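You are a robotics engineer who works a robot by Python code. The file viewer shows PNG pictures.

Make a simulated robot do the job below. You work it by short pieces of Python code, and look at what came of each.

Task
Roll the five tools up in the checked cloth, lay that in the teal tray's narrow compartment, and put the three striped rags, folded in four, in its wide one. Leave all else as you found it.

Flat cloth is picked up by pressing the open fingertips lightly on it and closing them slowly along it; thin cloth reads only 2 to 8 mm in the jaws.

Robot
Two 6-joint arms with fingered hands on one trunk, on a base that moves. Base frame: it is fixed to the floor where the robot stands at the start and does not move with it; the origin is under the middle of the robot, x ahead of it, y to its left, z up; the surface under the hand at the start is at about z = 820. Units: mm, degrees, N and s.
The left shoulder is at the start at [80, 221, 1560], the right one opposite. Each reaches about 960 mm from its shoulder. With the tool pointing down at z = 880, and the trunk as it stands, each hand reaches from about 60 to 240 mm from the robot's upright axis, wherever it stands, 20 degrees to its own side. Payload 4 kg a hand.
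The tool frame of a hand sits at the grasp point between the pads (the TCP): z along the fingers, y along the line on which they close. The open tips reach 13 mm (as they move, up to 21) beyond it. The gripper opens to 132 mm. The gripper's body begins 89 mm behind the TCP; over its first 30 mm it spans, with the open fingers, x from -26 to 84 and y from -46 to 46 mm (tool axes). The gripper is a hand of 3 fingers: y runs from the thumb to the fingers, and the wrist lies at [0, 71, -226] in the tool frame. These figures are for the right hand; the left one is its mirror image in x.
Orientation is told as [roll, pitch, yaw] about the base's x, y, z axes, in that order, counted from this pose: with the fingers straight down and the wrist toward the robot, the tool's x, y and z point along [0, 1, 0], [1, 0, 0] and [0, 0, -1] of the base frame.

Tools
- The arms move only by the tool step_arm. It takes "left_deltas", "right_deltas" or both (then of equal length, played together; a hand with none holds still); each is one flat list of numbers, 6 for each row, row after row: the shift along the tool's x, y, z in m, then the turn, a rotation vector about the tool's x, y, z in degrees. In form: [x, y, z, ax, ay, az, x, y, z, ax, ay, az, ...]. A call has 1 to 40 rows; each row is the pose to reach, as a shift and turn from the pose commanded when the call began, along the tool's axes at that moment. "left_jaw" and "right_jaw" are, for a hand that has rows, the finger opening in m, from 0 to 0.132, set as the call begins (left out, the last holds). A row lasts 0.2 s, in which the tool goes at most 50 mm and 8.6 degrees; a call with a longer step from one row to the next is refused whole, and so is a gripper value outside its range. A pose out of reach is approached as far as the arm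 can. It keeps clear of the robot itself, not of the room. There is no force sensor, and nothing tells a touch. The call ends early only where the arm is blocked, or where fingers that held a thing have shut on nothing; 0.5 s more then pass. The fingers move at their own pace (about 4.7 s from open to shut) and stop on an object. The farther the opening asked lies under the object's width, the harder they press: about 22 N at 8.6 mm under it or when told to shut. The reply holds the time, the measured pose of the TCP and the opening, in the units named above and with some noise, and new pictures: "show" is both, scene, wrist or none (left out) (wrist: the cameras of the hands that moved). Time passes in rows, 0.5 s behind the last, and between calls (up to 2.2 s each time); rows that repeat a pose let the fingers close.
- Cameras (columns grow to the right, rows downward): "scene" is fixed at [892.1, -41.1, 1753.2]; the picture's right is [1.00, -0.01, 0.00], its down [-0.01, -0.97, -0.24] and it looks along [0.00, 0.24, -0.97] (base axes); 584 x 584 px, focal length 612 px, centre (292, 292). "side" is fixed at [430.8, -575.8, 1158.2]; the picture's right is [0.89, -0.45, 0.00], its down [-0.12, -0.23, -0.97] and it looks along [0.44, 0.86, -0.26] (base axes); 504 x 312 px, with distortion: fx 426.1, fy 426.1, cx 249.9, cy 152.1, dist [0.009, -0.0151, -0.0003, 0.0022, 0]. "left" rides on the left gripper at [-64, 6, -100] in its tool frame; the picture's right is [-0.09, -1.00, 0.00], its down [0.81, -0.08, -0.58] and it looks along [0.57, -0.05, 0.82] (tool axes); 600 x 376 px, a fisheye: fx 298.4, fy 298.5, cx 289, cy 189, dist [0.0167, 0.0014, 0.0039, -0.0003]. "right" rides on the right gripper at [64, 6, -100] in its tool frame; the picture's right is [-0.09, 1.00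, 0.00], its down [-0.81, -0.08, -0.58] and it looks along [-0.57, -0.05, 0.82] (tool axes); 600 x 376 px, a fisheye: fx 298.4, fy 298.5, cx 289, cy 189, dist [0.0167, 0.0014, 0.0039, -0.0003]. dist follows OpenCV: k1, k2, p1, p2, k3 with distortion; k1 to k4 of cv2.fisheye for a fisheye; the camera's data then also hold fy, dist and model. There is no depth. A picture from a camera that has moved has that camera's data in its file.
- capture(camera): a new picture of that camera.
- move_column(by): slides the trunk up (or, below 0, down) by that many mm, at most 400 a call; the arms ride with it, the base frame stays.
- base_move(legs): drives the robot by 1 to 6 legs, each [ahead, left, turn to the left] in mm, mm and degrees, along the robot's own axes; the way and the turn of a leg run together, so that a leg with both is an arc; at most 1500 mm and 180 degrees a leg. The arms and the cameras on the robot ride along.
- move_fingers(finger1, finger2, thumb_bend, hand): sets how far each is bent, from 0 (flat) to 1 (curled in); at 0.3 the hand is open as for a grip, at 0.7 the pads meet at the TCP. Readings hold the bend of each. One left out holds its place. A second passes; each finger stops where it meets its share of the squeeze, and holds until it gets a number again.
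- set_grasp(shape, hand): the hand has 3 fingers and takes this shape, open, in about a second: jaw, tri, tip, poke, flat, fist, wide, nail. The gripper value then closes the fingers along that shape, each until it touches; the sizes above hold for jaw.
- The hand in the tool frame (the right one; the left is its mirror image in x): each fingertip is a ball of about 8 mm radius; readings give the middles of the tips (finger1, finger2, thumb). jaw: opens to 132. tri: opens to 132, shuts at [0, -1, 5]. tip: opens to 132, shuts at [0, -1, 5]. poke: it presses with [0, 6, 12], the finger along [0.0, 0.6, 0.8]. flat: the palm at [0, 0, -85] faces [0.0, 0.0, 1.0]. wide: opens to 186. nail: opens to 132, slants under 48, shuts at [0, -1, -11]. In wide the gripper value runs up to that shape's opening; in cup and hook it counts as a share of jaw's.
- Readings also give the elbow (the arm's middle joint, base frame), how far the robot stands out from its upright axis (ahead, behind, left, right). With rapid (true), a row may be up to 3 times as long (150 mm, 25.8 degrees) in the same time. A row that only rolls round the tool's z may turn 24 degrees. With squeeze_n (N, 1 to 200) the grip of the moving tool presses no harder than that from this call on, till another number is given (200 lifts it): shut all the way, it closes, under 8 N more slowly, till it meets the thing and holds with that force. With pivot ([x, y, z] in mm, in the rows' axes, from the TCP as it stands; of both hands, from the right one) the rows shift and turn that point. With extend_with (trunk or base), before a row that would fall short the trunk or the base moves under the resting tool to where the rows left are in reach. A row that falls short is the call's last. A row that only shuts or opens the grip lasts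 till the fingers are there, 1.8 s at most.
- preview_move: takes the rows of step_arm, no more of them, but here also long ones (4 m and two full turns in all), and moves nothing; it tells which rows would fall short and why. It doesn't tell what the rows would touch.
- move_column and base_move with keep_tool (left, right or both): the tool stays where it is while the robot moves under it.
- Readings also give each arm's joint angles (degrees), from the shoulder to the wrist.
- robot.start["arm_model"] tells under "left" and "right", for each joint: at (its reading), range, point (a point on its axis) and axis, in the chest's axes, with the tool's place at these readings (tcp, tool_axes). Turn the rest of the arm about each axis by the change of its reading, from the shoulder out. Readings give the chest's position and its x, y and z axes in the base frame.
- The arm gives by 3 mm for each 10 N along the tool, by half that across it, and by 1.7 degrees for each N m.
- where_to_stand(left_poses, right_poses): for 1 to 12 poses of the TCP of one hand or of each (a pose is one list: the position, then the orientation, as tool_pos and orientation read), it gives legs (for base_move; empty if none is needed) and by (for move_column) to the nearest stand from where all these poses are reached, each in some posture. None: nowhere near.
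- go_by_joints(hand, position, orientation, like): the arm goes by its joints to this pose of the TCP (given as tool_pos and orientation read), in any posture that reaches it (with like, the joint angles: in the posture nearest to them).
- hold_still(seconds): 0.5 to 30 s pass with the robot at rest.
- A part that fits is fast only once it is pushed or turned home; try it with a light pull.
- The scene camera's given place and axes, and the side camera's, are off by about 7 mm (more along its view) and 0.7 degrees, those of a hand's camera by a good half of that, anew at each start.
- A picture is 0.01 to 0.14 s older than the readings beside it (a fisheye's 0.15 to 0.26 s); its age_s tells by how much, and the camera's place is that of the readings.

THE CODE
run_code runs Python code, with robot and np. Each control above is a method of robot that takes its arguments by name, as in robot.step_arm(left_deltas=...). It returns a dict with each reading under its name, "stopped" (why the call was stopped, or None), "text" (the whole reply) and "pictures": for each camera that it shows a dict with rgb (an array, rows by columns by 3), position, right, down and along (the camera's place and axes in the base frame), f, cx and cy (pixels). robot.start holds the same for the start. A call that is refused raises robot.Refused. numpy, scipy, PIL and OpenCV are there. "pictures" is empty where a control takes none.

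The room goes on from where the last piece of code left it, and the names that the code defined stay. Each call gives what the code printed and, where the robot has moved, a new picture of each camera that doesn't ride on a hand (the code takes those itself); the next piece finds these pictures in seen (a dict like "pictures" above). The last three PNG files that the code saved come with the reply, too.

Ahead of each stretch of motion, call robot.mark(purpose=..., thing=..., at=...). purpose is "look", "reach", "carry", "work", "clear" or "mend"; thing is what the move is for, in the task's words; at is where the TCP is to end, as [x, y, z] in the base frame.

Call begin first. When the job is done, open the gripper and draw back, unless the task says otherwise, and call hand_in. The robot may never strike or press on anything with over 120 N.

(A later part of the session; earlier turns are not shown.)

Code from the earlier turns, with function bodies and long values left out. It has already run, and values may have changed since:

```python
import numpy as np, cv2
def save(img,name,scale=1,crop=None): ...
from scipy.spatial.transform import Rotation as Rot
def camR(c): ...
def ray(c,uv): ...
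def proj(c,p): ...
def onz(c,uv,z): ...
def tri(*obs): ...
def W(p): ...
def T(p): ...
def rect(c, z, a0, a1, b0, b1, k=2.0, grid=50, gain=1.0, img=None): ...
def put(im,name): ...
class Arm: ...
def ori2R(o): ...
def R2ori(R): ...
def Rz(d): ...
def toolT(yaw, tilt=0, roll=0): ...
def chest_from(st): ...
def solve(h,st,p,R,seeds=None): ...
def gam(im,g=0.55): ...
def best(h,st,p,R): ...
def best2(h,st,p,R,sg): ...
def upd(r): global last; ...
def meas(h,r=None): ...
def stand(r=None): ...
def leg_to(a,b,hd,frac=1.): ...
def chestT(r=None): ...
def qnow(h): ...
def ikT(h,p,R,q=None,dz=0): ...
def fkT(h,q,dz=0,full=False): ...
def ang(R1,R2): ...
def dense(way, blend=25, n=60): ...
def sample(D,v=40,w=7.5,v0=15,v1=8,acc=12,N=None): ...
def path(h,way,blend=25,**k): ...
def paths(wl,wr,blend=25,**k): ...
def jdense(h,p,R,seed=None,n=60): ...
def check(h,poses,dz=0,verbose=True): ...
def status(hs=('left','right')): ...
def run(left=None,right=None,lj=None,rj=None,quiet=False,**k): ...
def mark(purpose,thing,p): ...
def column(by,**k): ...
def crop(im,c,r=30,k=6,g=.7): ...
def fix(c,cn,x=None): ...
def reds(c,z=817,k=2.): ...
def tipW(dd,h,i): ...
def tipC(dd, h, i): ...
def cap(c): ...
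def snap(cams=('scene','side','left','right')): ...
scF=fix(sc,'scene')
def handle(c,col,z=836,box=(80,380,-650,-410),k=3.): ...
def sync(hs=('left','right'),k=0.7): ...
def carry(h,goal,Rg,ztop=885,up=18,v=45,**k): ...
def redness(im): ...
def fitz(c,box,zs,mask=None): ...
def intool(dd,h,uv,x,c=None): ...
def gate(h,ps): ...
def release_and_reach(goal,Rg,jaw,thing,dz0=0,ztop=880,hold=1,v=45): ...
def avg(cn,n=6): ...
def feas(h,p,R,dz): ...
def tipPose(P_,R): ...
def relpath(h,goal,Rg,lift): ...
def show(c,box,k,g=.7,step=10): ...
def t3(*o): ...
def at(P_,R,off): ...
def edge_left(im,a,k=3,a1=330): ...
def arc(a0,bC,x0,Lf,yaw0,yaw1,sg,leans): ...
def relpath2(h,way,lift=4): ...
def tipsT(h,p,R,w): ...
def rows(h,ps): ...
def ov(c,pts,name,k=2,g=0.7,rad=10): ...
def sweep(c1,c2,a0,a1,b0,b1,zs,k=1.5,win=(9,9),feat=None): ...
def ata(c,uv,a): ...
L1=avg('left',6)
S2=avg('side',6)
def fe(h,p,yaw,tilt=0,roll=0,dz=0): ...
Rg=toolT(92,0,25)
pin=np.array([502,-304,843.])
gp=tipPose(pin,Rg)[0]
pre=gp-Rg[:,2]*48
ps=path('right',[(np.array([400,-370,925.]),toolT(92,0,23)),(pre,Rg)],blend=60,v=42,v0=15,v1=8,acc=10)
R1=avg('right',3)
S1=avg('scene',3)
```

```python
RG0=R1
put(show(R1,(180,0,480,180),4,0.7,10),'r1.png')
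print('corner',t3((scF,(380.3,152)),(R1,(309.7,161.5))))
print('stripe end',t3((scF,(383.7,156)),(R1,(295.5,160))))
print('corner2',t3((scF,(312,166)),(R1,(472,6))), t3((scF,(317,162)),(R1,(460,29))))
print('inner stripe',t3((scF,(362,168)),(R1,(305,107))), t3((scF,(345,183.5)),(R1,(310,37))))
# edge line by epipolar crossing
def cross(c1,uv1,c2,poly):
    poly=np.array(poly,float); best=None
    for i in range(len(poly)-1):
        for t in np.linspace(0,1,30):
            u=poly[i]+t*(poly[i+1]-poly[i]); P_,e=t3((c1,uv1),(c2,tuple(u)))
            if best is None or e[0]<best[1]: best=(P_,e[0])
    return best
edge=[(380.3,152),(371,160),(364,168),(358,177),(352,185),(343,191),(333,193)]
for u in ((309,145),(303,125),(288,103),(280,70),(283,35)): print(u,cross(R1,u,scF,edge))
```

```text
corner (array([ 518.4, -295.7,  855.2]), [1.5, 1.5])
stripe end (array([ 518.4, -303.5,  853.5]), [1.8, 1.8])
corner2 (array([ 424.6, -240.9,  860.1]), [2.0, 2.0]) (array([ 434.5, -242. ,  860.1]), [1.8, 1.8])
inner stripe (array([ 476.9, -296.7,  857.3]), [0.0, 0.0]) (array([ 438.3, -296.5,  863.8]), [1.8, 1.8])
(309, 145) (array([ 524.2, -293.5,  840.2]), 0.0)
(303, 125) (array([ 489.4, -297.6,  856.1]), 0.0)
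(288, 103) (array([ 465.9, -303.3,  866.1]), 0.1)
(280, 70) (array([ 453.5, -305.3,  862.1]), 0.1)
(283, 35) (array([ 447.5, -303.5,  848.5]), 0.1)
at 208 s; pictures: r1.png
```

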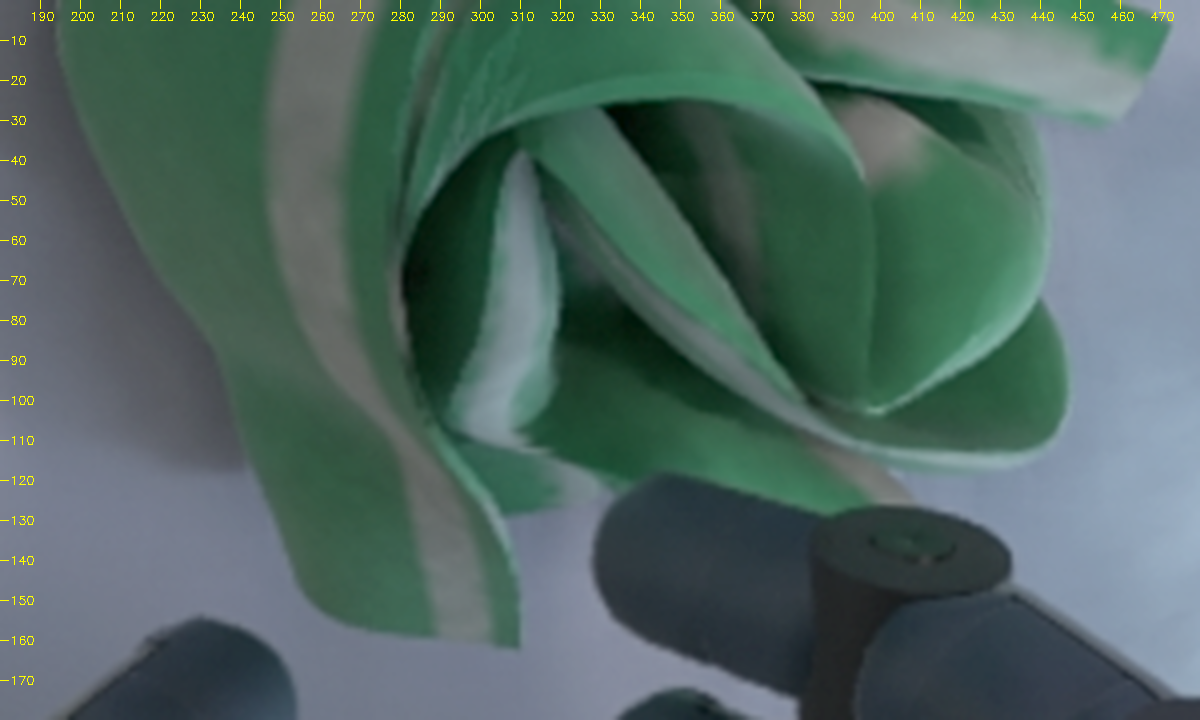

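```python
pin=np.array([506,-305,844.5]); gp=tipPose(pin,Rg)[0]
mark('reach','the green striped rag',gp)
ps=path('right',[(gp+[-1,0,28],Rg),(gp,Rg)],blend=14,v=14,v0=8,v1=4,acc=5)
gate('right',ps)
r=run(right=ps)
r=run(right=[(gp,Rg)]*5,rj=0,squeeze_n=10)
R1=cap('right'); ov(R1,[],'r1.png')
```

```text
right rows 6 min margin 37 err 0.0 q end [ -7.  47.  43. -43. -70. -73.] elbow min 43 j6 -78..-70
right pos [ 504.6 -305.7  847.5] err [ 0.7 -0.6 -1.5] ang err 0.5 w 26.1 tips [[12.0, 21.8, 5.8], [-12.2, 22.1, 6.3], [0.1, -22.4, 4.2]] q [ -7.  46.  44. -43. -71. -73.]
t 210.6 stopped None chest z 1326.1
wall 6
right pos [ 504.4 -305.8  847.4] err [ 0.6 -0.8 -1.6] ang err 0.5 w 0.0 tips [[11.3, 1.5, 5.9], [-11.9, 2.4, 5.4], [-0.3, -2.6, 4.0]] q [ -7.  46.  44. -43. -71. -73.]
t 212.9 stopped None chest z 1326.1
wall 8
at 213 s; pictures: scene, side, r1.png
```

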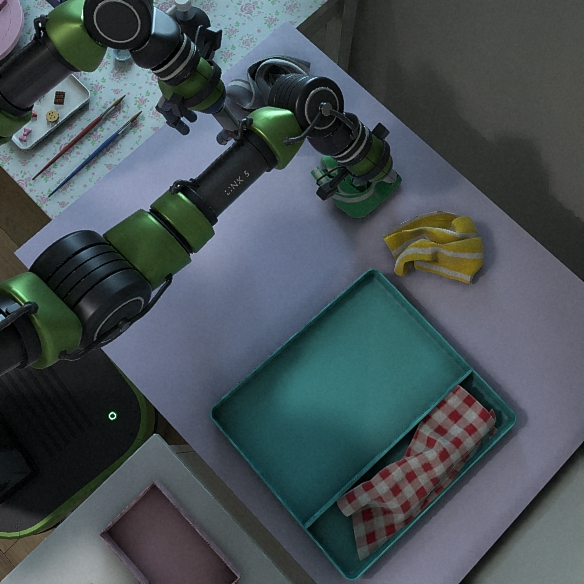

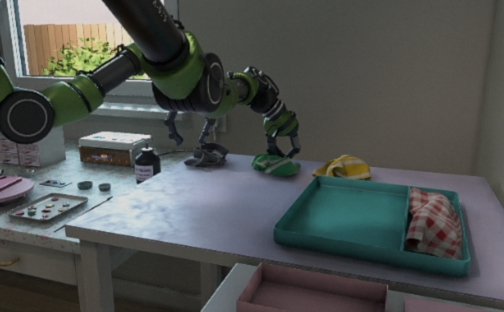

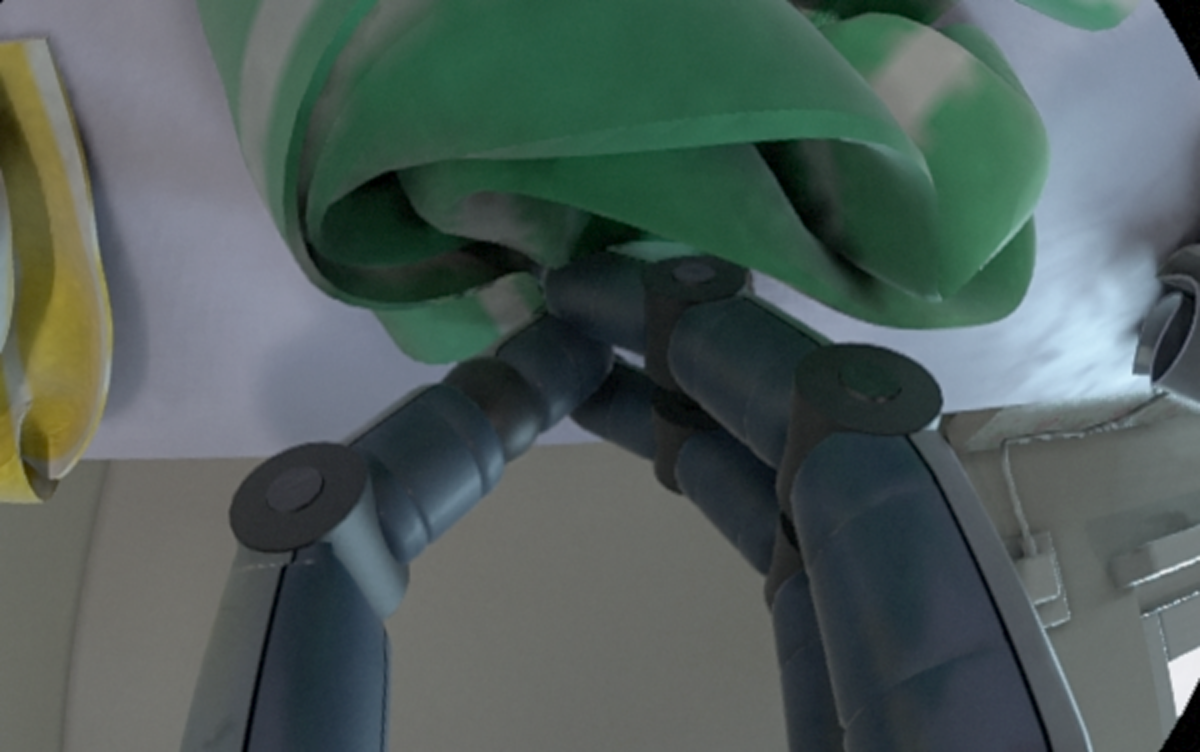

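```python
mark('mend','the green striped rag',gp+[0,-12,20])
ps=path('right',[(gp+[0,-2,16],Rg),(gp+[0,-12,22],Rg)],blend=6,v=8,v0=8,v1=4,acc=5)
ps=ps+[ps[-1]]*2
r=run(right=ps,rj=50)
R1=avg('right',2); ov(R1,[],'r1.png')
S2=avg('side',3); put(show(S2,(240,125,315,190),12,0.7,5),'g3.png')
S1=avg('scene',3); put(show(S1,(305,120,415,230),8,0.7,5),'g1.png')
```

```text
right pos [ 504.3 -317.6  869.5] err [ 0.4 -0.5 -1.5] ang err 0.5 w 48.9 tips [[12.0, 32.5, 4.8], [-11.7, 32.5, 5.3], [0.5, -33.6, 4.5]] q [ -6.  45.  49. -42. -74. -77.]
t 214.2 stopped None chest z 1326.1
wall 3
at 214 s; pictures: scene, side, r1.png, g3.png, g1.png
```

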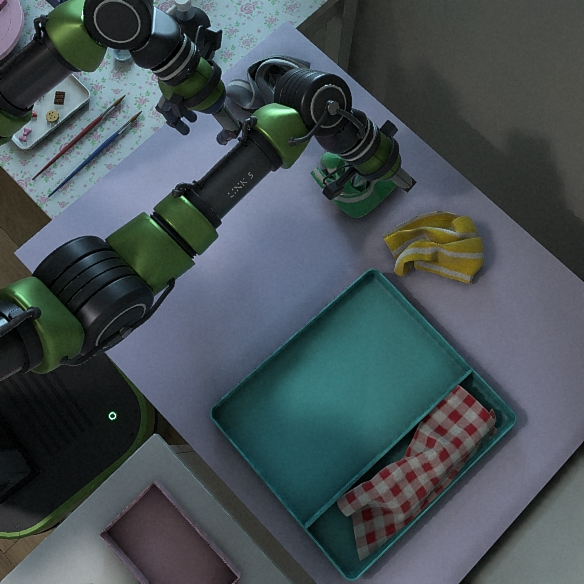

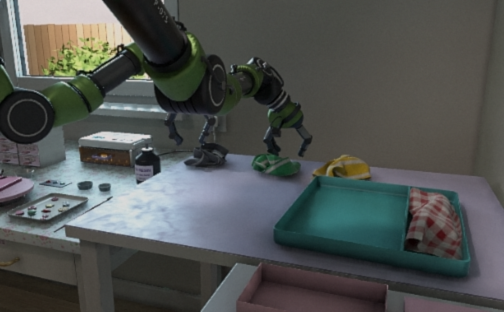

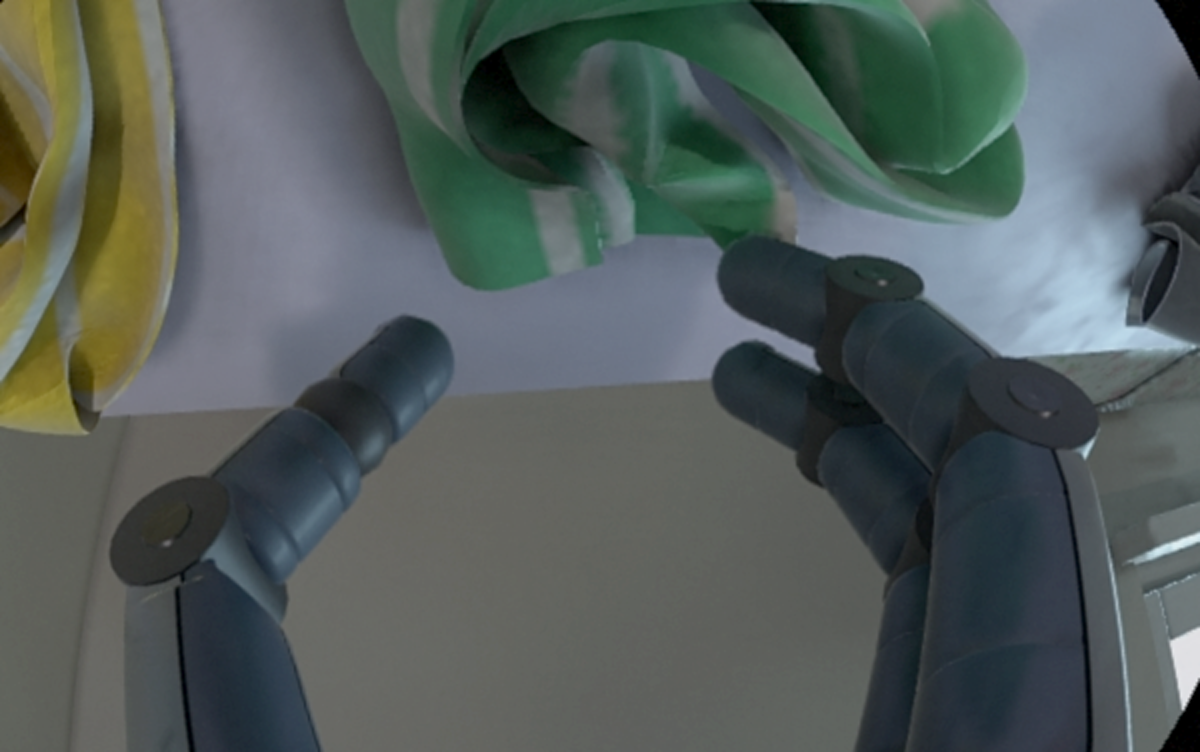

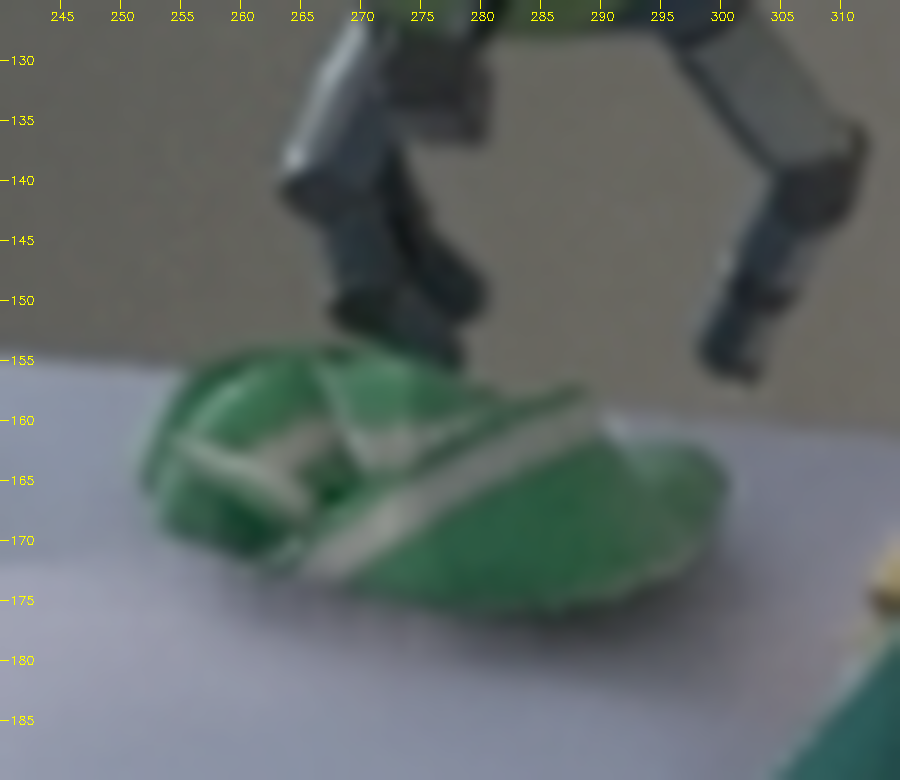

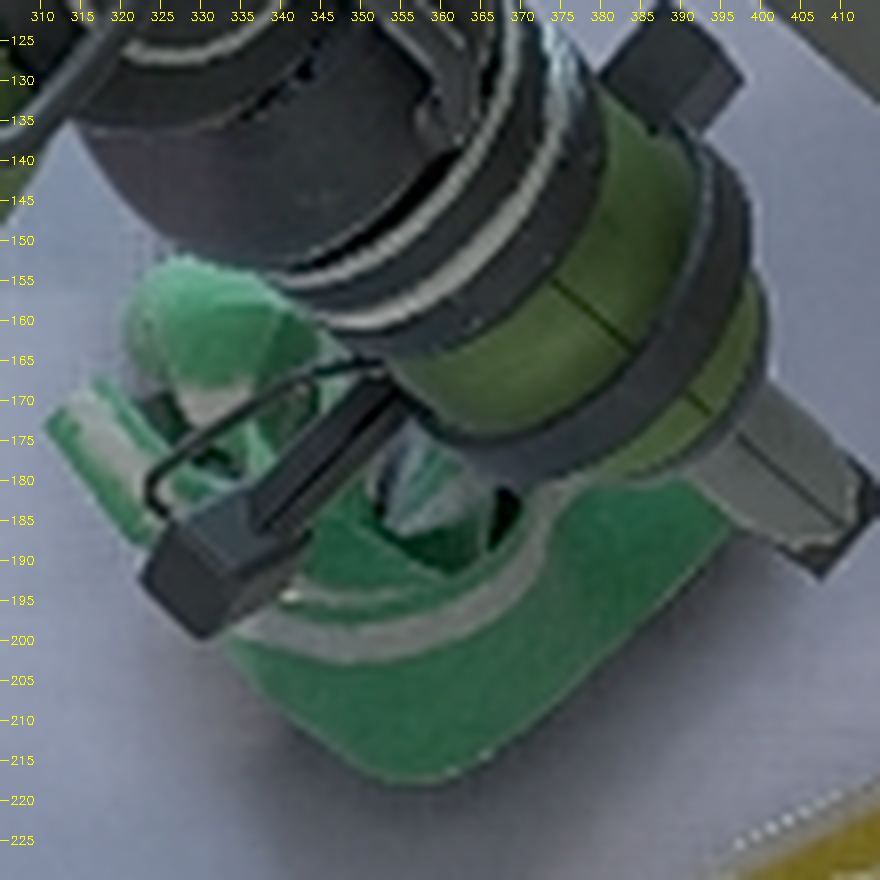

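```python
for a in (512,518,524):
    print(a,'corner',ata(R1,(301,132),a),'stripe',ata(R1,(284,136),a),'rim top',ata(R1,(243,145),a),'rim right',ata(R1,(222,128),a),'under stripe',ata(R1,(312,122),a))
print('rim sil',[T(np.array(onz(S1,u,832)).reshape(-1)).round(0) for u in ((396,186),(385,198),(372,210))])
print('side rim',[ata(S2,u,515) for u in ((296,161.7),(300.7,165),(299,169.5))])
L1=avg('left',2); put(show(L1,(490,0,600,150),6,0.7,10),'g2.png')
put(show(R1,(170,0,420,170),5,0.7,10),'r1.png')
```

```text
512 corner [ 512. -312.  841.] stripe [ 512. -319.  843.] rim top [ 512. -337.  846.] rim right [ 512. -347.  835.] under stripe [ 512. -306.  836.]
518 corner [ 518. -311.  836.] stripe [ 518. -319.  838.] rim top [ 518. -338.  842.] rim right [ 518. -349.  830.] under stripe [ 518. -306.  830.]
524 corner [ 524. -311.  831.] stripe [ 524. -320.  833.] rim top [ 524. -339.  837.] rim right [ 524. -351.  824.] under stripe [ 524. -305.  825.]
rim sil [array([ 504., -350.,  832.]), array([ 477., -352.,  832.]), array([ 447., -351.,  832.])]
side rim [array([ 515., -336.,  840.]), array([ 515., -350.,  832.]), array([ 515., -345.,  819.])]
at 214 s; pictures: g2.png, r1.png
```

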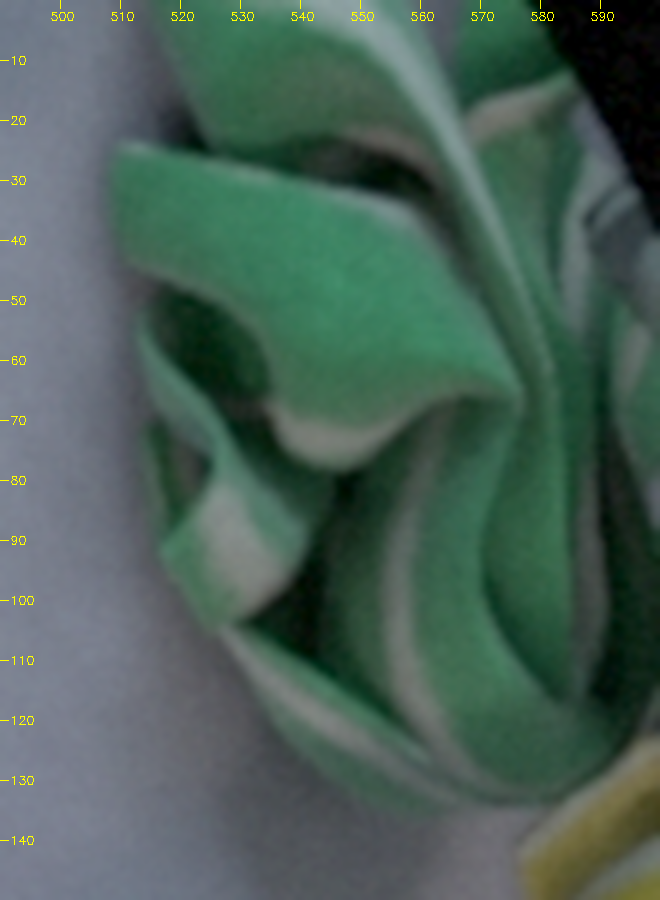

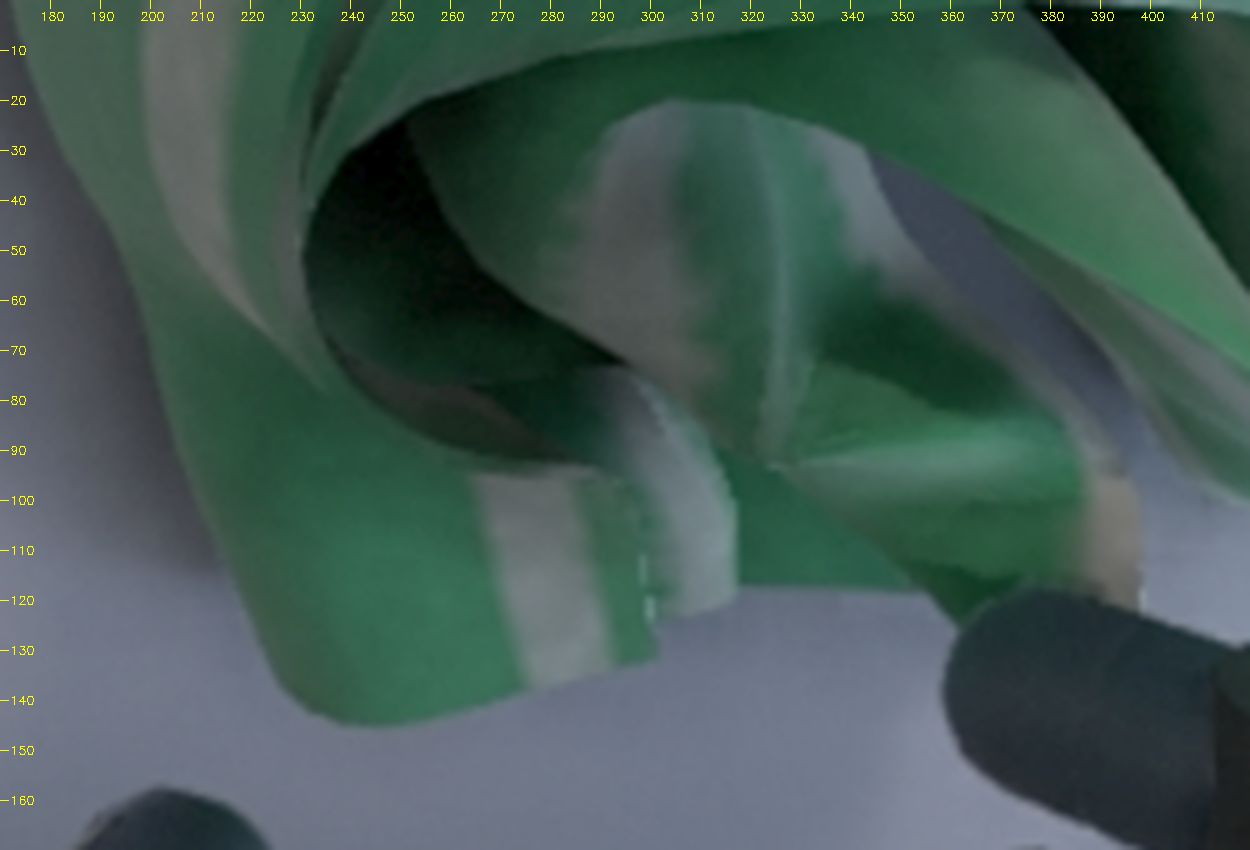

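```python
Rg=toolT(99,-6,19)
pin=np.array([507,-340,836.5]); gp=tipPose(pin,Rg)[0]
for t_ in tipsT('right',gp,Rg,28): print(t_.round(1))
mark('mend','the green striped rag',gp)
ps=path('right',[(gp+[0,0,22],Rg),(gp,Rg)],blend=12,v=9,v0=6,v1=3,acc=4)
gate('right',ps)
r=run(right=ps,rj=28)
R1=cap('right'); ov(R1,[],'r0.png')
r=run(right=[(gp,Rg)]*7,rj=0,squeeze_n=6)
R1=cap('right'); ov(R1,[],'r1.png')
```

```text
[ 492.3 -319.8  834.9]
[ 514.8 -317.   842.7]
[ 510.1 -361.8  835.1]
right rows 7 min margin 28 err 0.0 q end [ -1.  54.  30. -34. -63. -85.] elbow min 30 j6 -72..-63
right pos [ 506.4 -341.3  840.6] err [ 0.9 -0.6 -0.6] ang err 0.3 w 28.2 tips [[12.2, 21.7, 5.3], [-12.0, 20.9, 4.8], [0.8, -22.4, 3.6]] q [ -1.  52.  33. -33. -65. -86.]
t 216.0 stopped None chest z 1326.1
wall 4
right pos [ 506.7 -341.6  841.5] err [ 1.2 -0.8  0.3] ang err 0.2 w 0.0 tips [[12.4, 5.7, 5.5], [-12.3, 2.4, 4.8], [-0.1, -7.3, 4.9]] q [ -1.  52.  33. -33. -65. -86.]
t 219.1 stopped None chest z 1326.1
wall 11
at 219 s; pictures: scene, side, r0.png, r1.png
```

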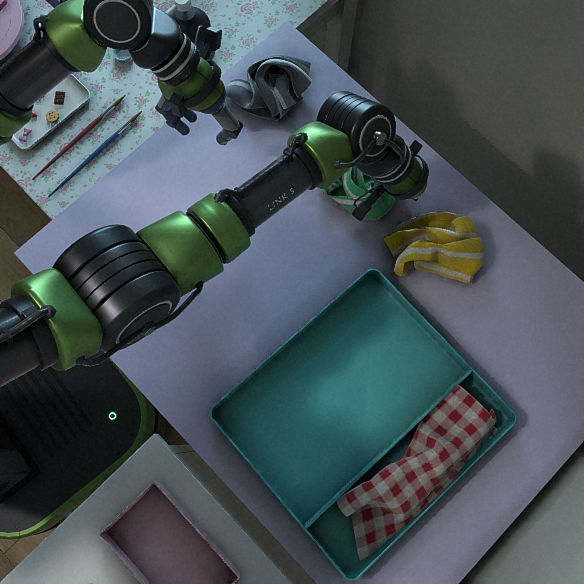

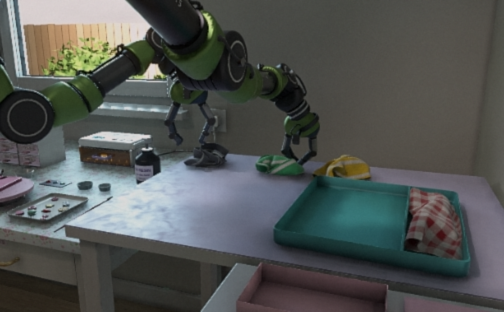

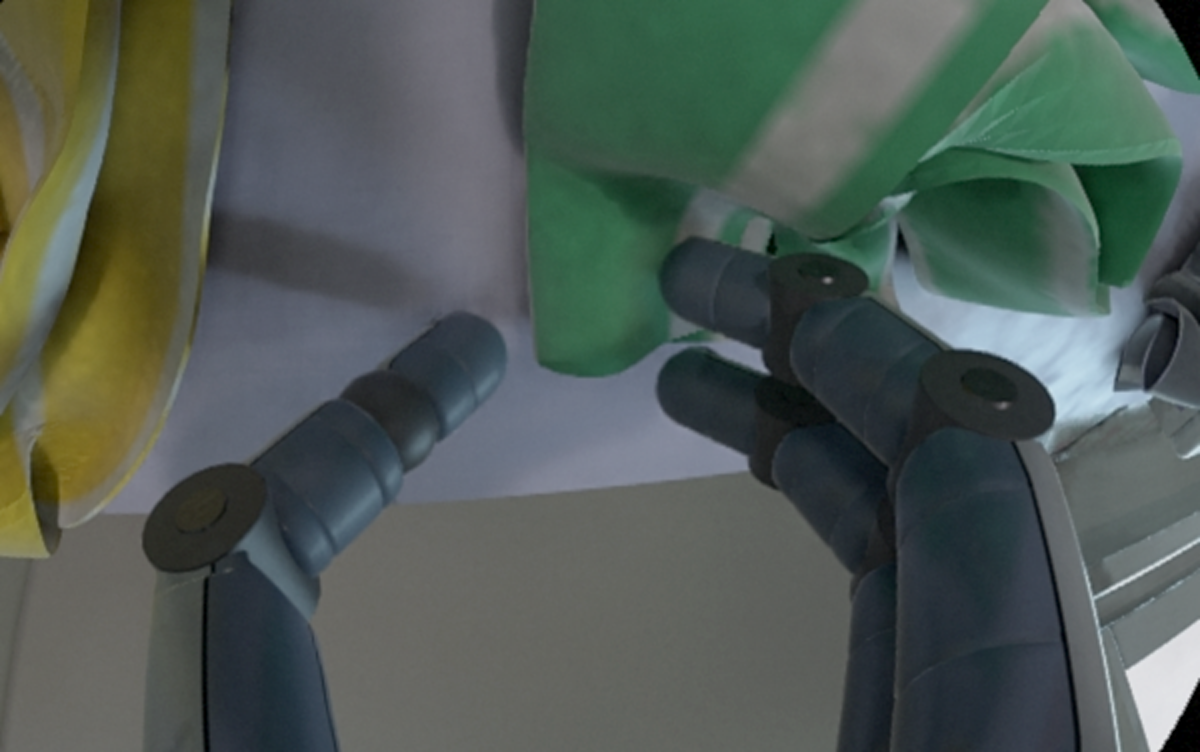

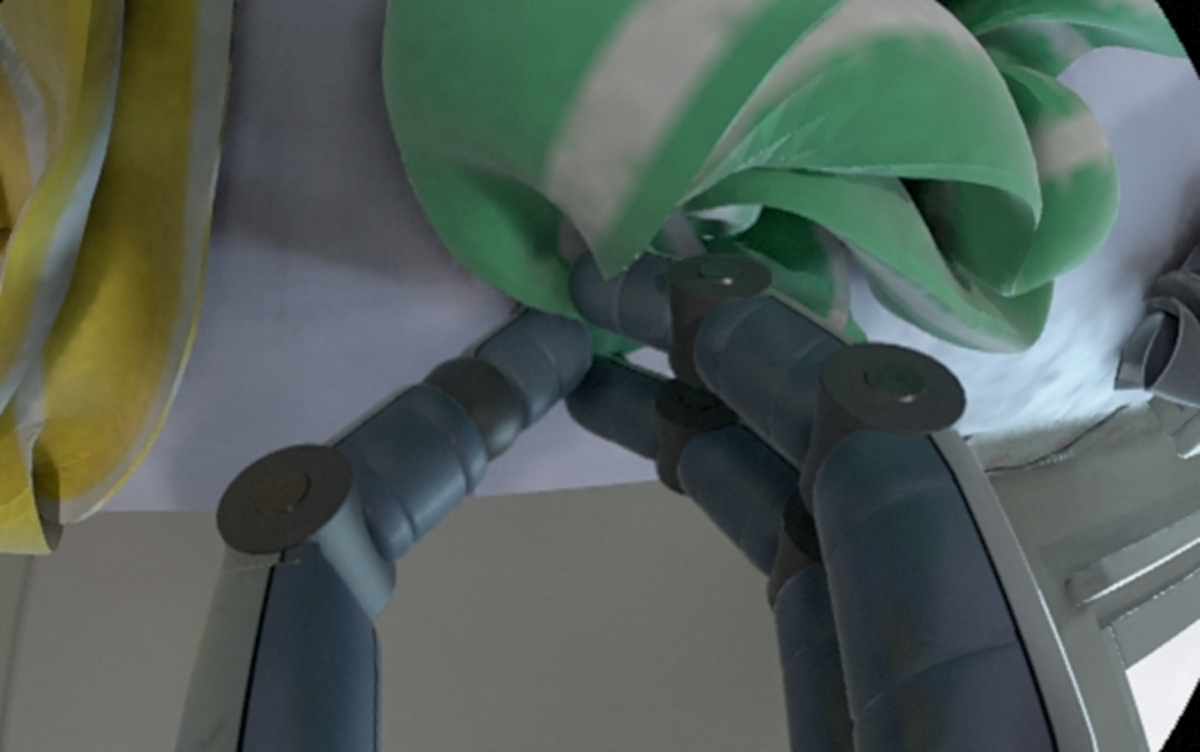

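```python
mark('carry','the green striped rag',(400,-260,1080))
r=run(right=[(gp,Rg)]*2+[(gp+[-1,0,4],Rg),(gp+[-3,0,12],Rg),(gp+[-6,0,24],Rg),(gp+[-10,0,40],Rg)],rj=0,squeeze_n=14)
R1=cap('right'); ov(R1,[],'r1.png')
S2=avg('side',2); put(show(S2,(240,115,325,190),11,0.7,5),'g3.png')
```

```text
right pos [ 495.9 -341.3  879.8] err [ 0.4 -0.6 -1.4] ang err 0.2 w 0.0 tips [[11.9, 5.0, 5.8], [-12.1, 1.0, 4.0], [-0.2, -5.4, 3.5]] q [ -1.  48.  49. -31. -74. -92.]
t 220.9 stopped None chest z 1326.1
wall 7
at 221 s; pictures: scene, side, r1.png, g3.png
```

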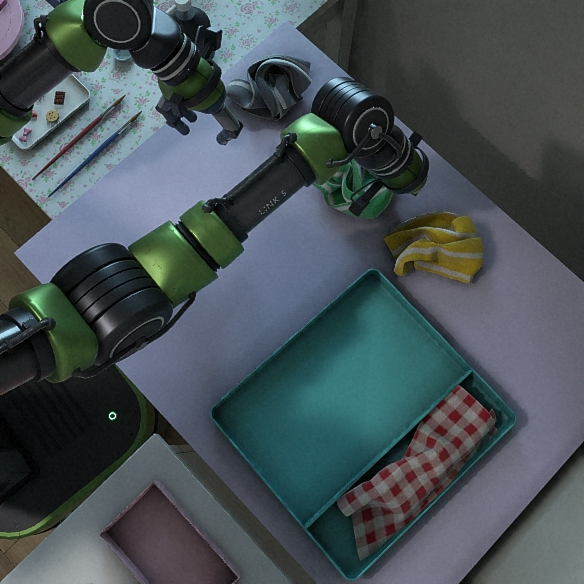

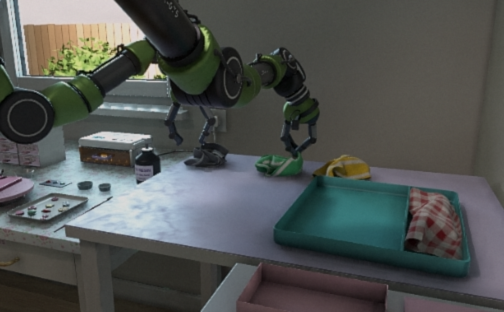

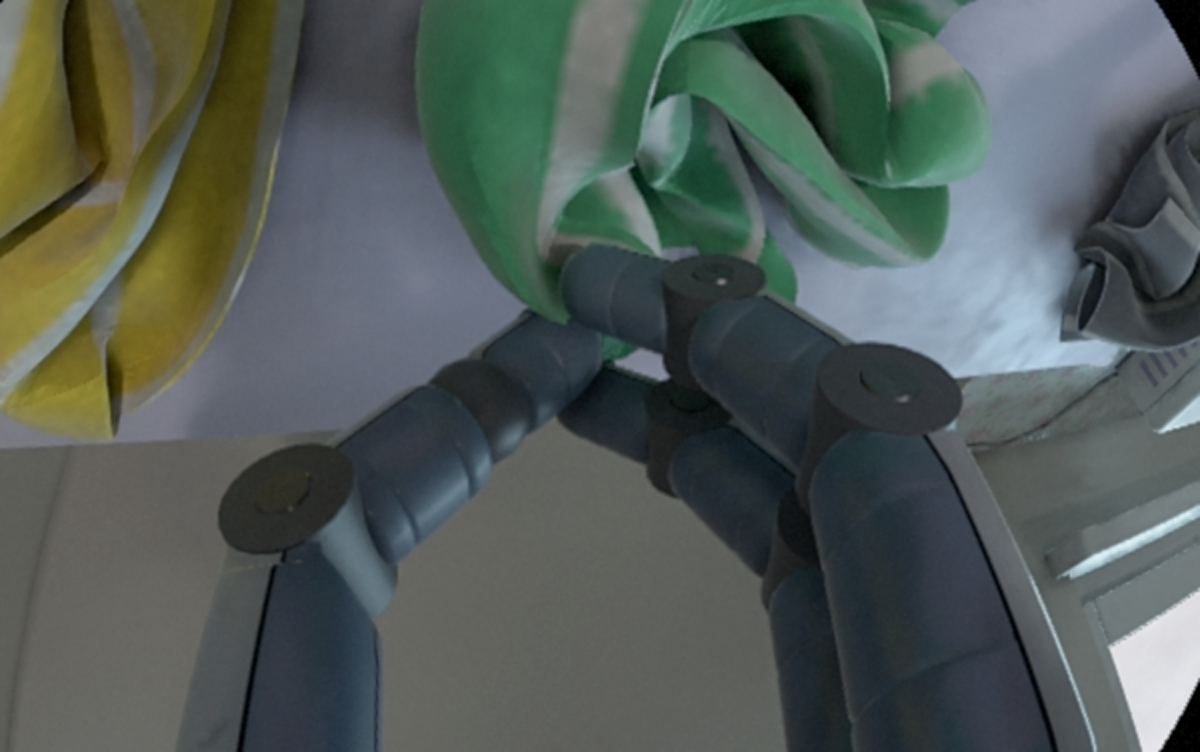

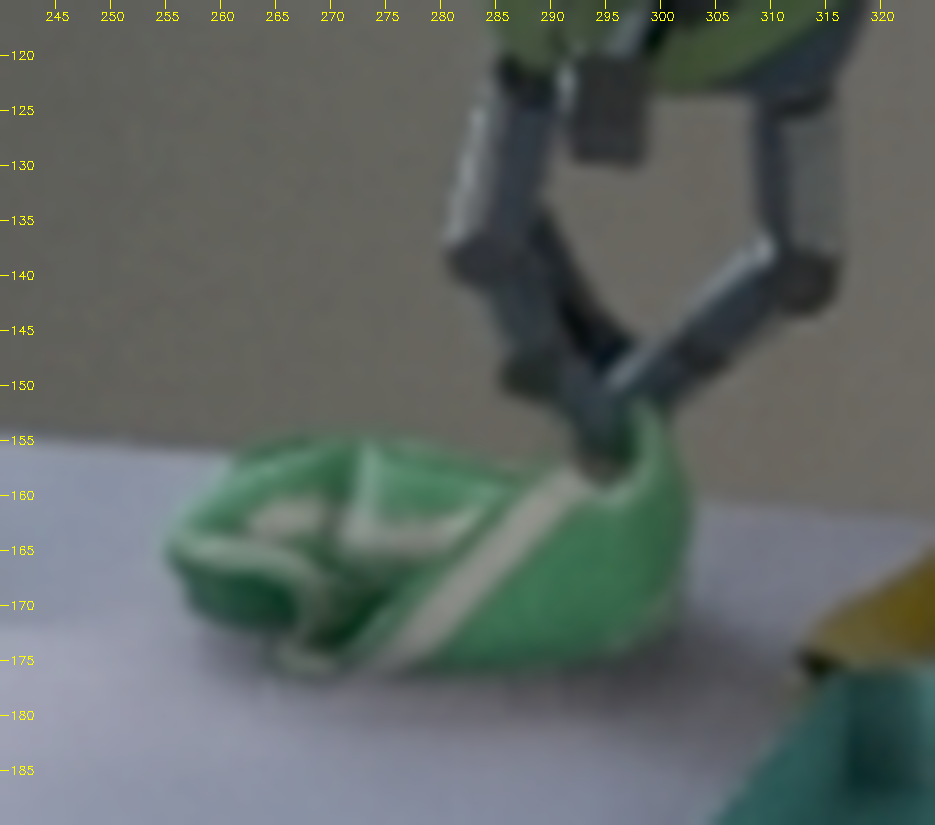

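```python
def lean(R,dirn,angd):
    # lean the hand's body toward table direction dirn (deg from +a)
    d=np.radians(dirn); ax=np.array([-np.sin(d),np.cos(d),0])
    return Rot.from_rotvec(ax*np.radians(angd)).as_matrix()@R
def yawof(R): return np.degrees(np.arctan2(R[1,1],R[0,1]))
def fq(h,p,R,seed=None,dz=0):
    q,e=ikT(h,np.array(p,float),R,seed,dz); return q.round(0),round(e,1)
sd=[0,20,90,35,-90,70]
for p in ((330,-260,1100),(330,-130,1100),(250,-220,980),(170,-300,880),(170,-300,845)):
    print(p,[ (l,)+tuple(fq('right',p,lean(toolT(-70),200,l),sd)) for l in (20,35,50)])
D=jdense('right',np.array([340,-260,1100.]),lean(toolT(-70),200,50),sd,n=16)
for p,R in D: print(p.round(0),R[:,2].round(2),round(yawof(R)))
```

```text
(330, -260, 1100) [(20, array([   6.,   42.,   99.,   62., -115.,   98.]), np.float64(71.2)), (35, array([   8.,   34.,  109.,   63., -115.,   88.]), np.float64(23.0)), (50, array([  11.,   26.,  115.,   66., -109.,   76.]), np.float64(0.0))]
(330, -130, 1100) [(20, array([  -9.,   41.,  101.,   54., -115.,  104.]), np.float64(32.5)), (35, array([  -7.,   33.,  111.,   53., -112.,   95.]), np.float64(0.0)), (50, array([  -6.,   24.,  118.,   55., -100.,   83.]), np.float64(0.0))]
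(250, -220, 980) [(20, array([   2.,   20.,  113.,   55., -115.,   91.]), np.float64(38.9)), (35, array([   5.,   11.,  120.,   57., -112.,   79.]), np.float64(0.0)), (50, array([   9.,    3.,  123.,   61., -101.,   64.]), np.float64(0.0))]
(170, -300, 880) [(20, array([  16.,    4.,  116.,   52., -115.,   71.]), np.float64(44.8)), (35, array([  21.,   -3.,  119.,   57., -115.,   57.]), np.float64(0.0)), (50, array([  27.,   -9.,  118.,   64., -107.,   41.]), np.float64(0.0))]
(170, -300, 845) [(20, array([  16.,    2.,  112.,   49., -115.,   65.]), np.float64(24.1)), (35, array([  21.,   -5.,  115.,   55., -111.,   51.]), np.float64(0.0)), (50, array([  27.,  -10.,  113.,   62., -105.,   35.]), np.float64(0.0))]
[ 495. -341.  881.] [ 0.3  0.1 -0.9] 99
[ 510. -327.  898.] [ 0.5  0.2 -0.9] 90
[ 522. -317.  918.] [ 0.6  0.3 -0.8] 82
[ 530. -311.  941.] [ 0.7  0.3 -0.7] 74
[ 535. -309.  965.] [ 0.8  0.3 -0.6] 64
[ 536. -309.  988.] [ 0.8  0.3 -0.5] 50
[ 532. -311. 1009.] [ 0.9  0.2 -0.4] 27
[ 525. -313. 1028.] [ 0.9  0.2 -0.3] -6
[ 514. -314. 1044.] [ 0.9  0.1 -0.3] -35
[ 499. -314. 1057.] [ 0.9  0.1 -0.3] -52
[ 481. -311. 1067.] [ 0.9  0.1 -0.4] -60
[ 460. -305. 1076.] [ 0.9  0.1 -0.4] -65
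[ 435. -296. 1083.] [ 0.9  0.1 -0.5] -68
[ 407. -286. 1090.] [ 0.8  0.1 -0.5] -69
[ 375. -273. 1095.] [ 0.8  0.2 -0.6] -70
[ 340. -260. 1100.] [ 0.7  0.3 -0.6] -70
at 221 s; pictures: none, as the robot has not moved
```

```python
for p in ((370,-290,1095),(280,-190,960),(190,-90,845),(190,-100,1030),(190,-200,930)):
    print(p,[fe('right',p,y,0,l) for y in (100,120) for l in (30,45)])
Rh=toolT(115,0,42)
mark('carry','the green striped rag',(375,-290,1095))
ps=path('right',[(np.array([470,-325,980.]),toolT(105,-3,28)),(np.array([375,-290,1095.]),Rh)],blend=60,v=28,v0=14,v1=6,acc=6)
gate('right',ps)
r=run(right=ps)
```

```text
(370, -290, 1095) ['108/-104/-109', '116/-92/-99', '110/-98/-122', '117/-86/-114']
(280, -190, 960) ['116/-100/-91', '121/-86/-78', '120/-89/-108', '124/-73/-98']
(190, -90, 845) ['111/-100/-67', '112/-90/-51', '116/-84/-83', '118/-68/-68']
(190, -100, 1030) ['128/-115/-95!', '133/-107/-80', '134/-109/-107', '139/-93/-93']
(190, -200, 930) ['129/-100/-88', '132/-85/-72', '132/-87/-105', '134/-68/-95']
right rows 13 min margin 25 err 0.0 q end [  -1.   28.  116.  -18.  -90. -112.] elbow min 51 j6 -90..-74
right pos [ 376.1 -290.5 1094.7] err [ 1.1 -0.5 -0.3] ang err 0.2 w 0.0 tips [[11.9, 5.0, 5.8], [-12.1, 1.0, 4.0], [-0.3, -5.6, 3.7]] q [  -1.   28.  116.  -18.  -90. -112.]
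t 224.2 stopped None chest z 1326.1
wall 9
at 225 s; pictures: scene, side
```

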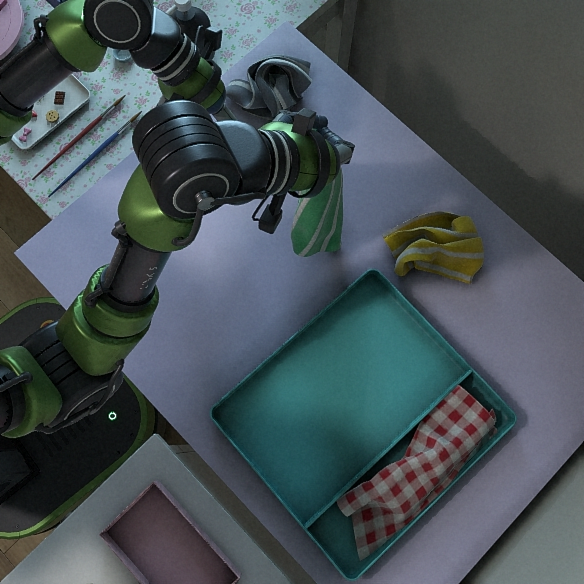

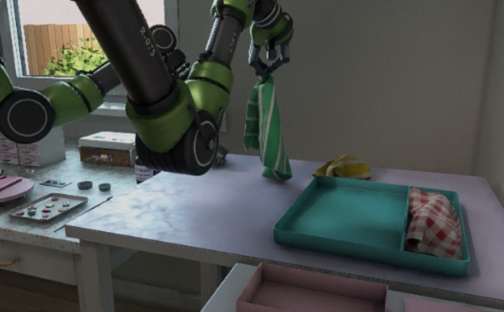

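```python
S2=avg('side',2); S1=avg('scene',2); R1=cap('right'); L1=cap('left')
put(np.hstack([show(S2,(225,60,315,195),7,0.7,10),cv2.resize(show(S1,(270,135,360,270),7,0.7,10),(630,945))]),'g3.png')
ov(R1,[],'r1.png'); ov(L1,[],'l1.png')
```

```text
at 229 s; pictures: g3.png, r1.png, l1.png
```

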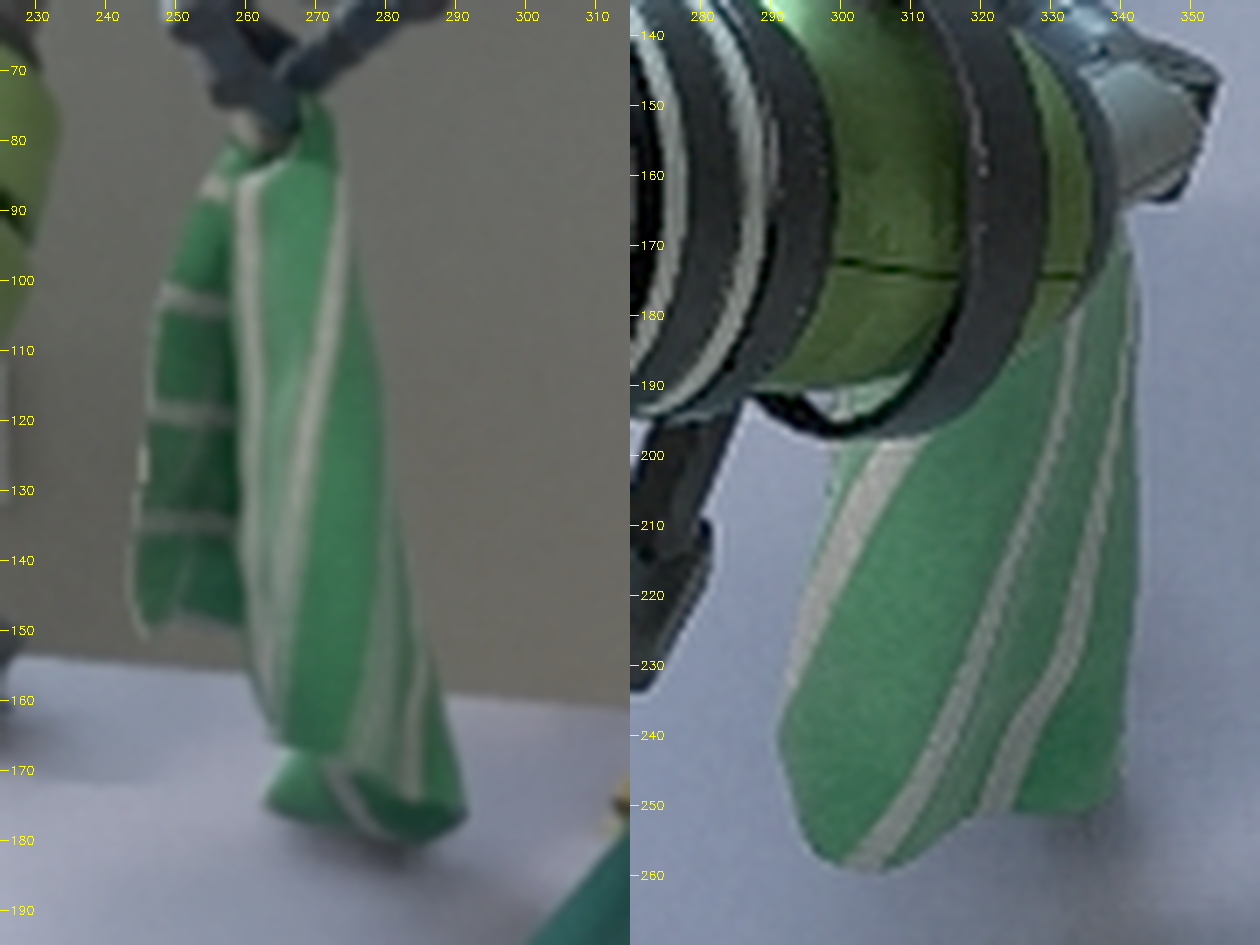

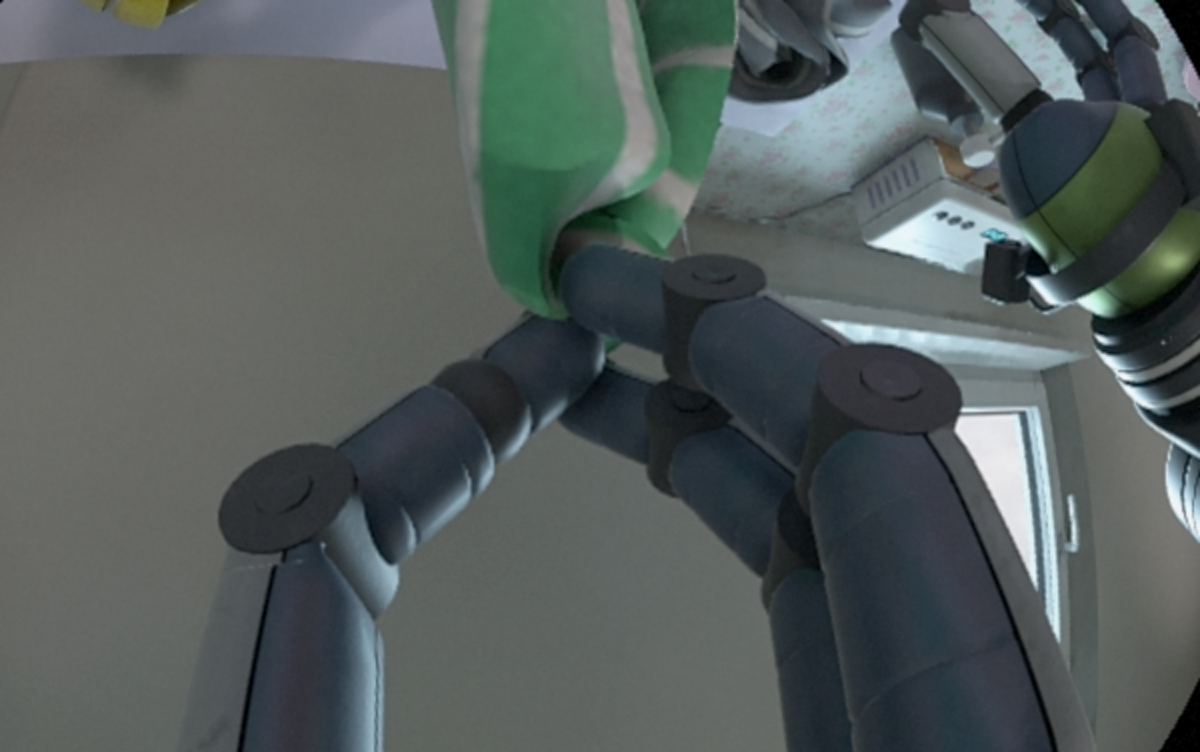

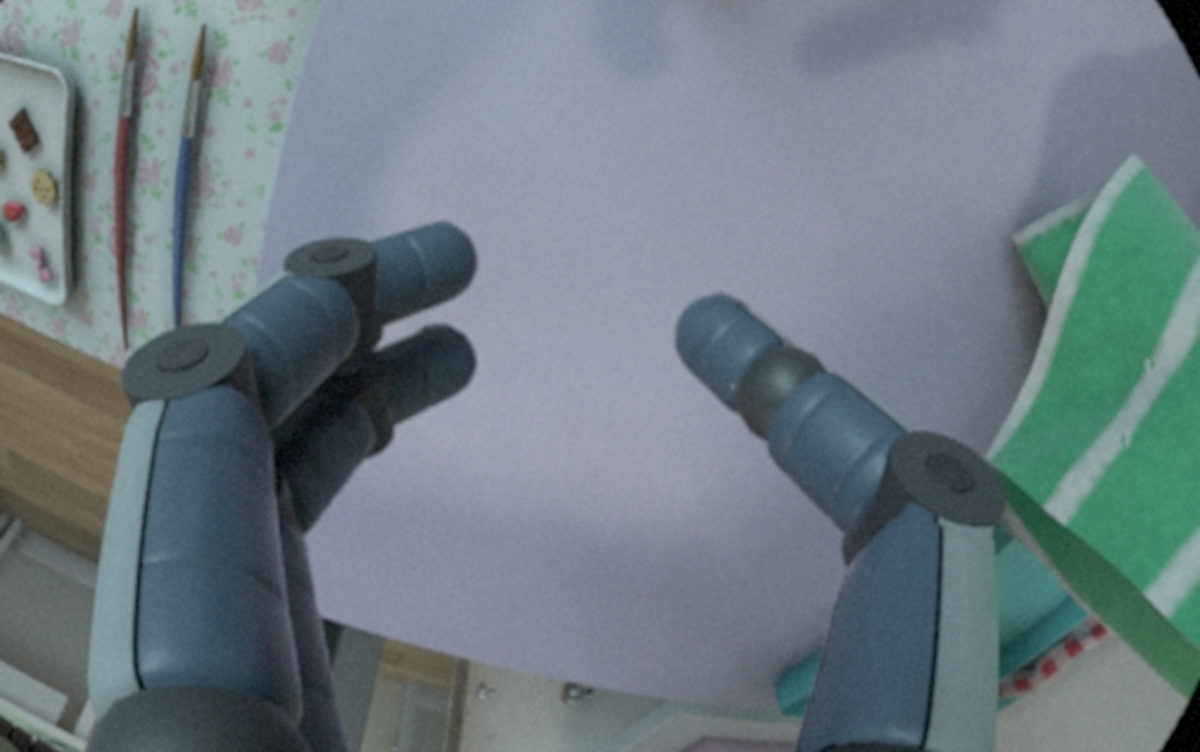

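```python
put(show(L1,(480,60,600,376),3,0.7,10),'l1.png')
print('D',t3((L1,(567,77.5)),(S2,(246,151))))
print('C',t3((L1,(507,119)),(S2,(262.5,175))))
print('stripe2 bottom',t3((S1,(304,259)),(S2,(276,169))), 'stripe3',t3((S1,(322,251)),(S2,(284,174))))
print('right bottom',t3((S1,(338,250)),(S2,(291.5,176))))
print('left bottom',t3((S1,(291,240)),(S2,(265,166))))
for u in ((500,256),(520,275),(560,318),(599,347),(503,240),(599,325)): print(u,[ata(L1,u,a) for a in (300,320,340)])
print(T(L1['position']))
```

```text
D (array([ 431.1, -227.6,  890.6]), [11.0, 11.0])
C (array([ 396.4, -277.6,  831. ]), [0.0, 0.0])
stripe2 bottom (array([ 303. , -341.4,  879.3]), [2.2, 2.2]) stripe3 (array([ 336.3, -349.5,  858.9]), [0.0, 0.0])
right bottom (array([ 357.3, -363. ,  849. ]), [0.4, 0.4])
left bottom (array([ 309.7, -310.4,  882.1]), [0.4, 0.4])
(500, 256) [array([ 300., -338.,  877.]), array([ 320., -278.,  912.]), array([ 340., -218.,  947.])]
(520, 275) [array([ 300., -361.,  896.]), array([ 320., -296.,  926.]), array([ 340., -230.,  957.])]
(560, 318) [array([ 300., -408.,  942.]), array([ 320., -331.,  962.]), array([ 340., -255.,  981.])]
(599, 347) [array([ 300., -505.,  979.]), array([ 320., -405.,  990.]), array([ 340., -305., 1000.])]
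(503, 240) [array([ 300., -377.,  843.]), array([ 320., -307.,  886.]), array([ 340., -238.,  929.])]
(599, 325) [array([ 300., -581.,  944.]), array([ 320., -463.,  963.]), array([ 340., -345.,  983.])]
[ 383.7  -86.9 1024.4]
at 229 s; pictures: l1.png
```

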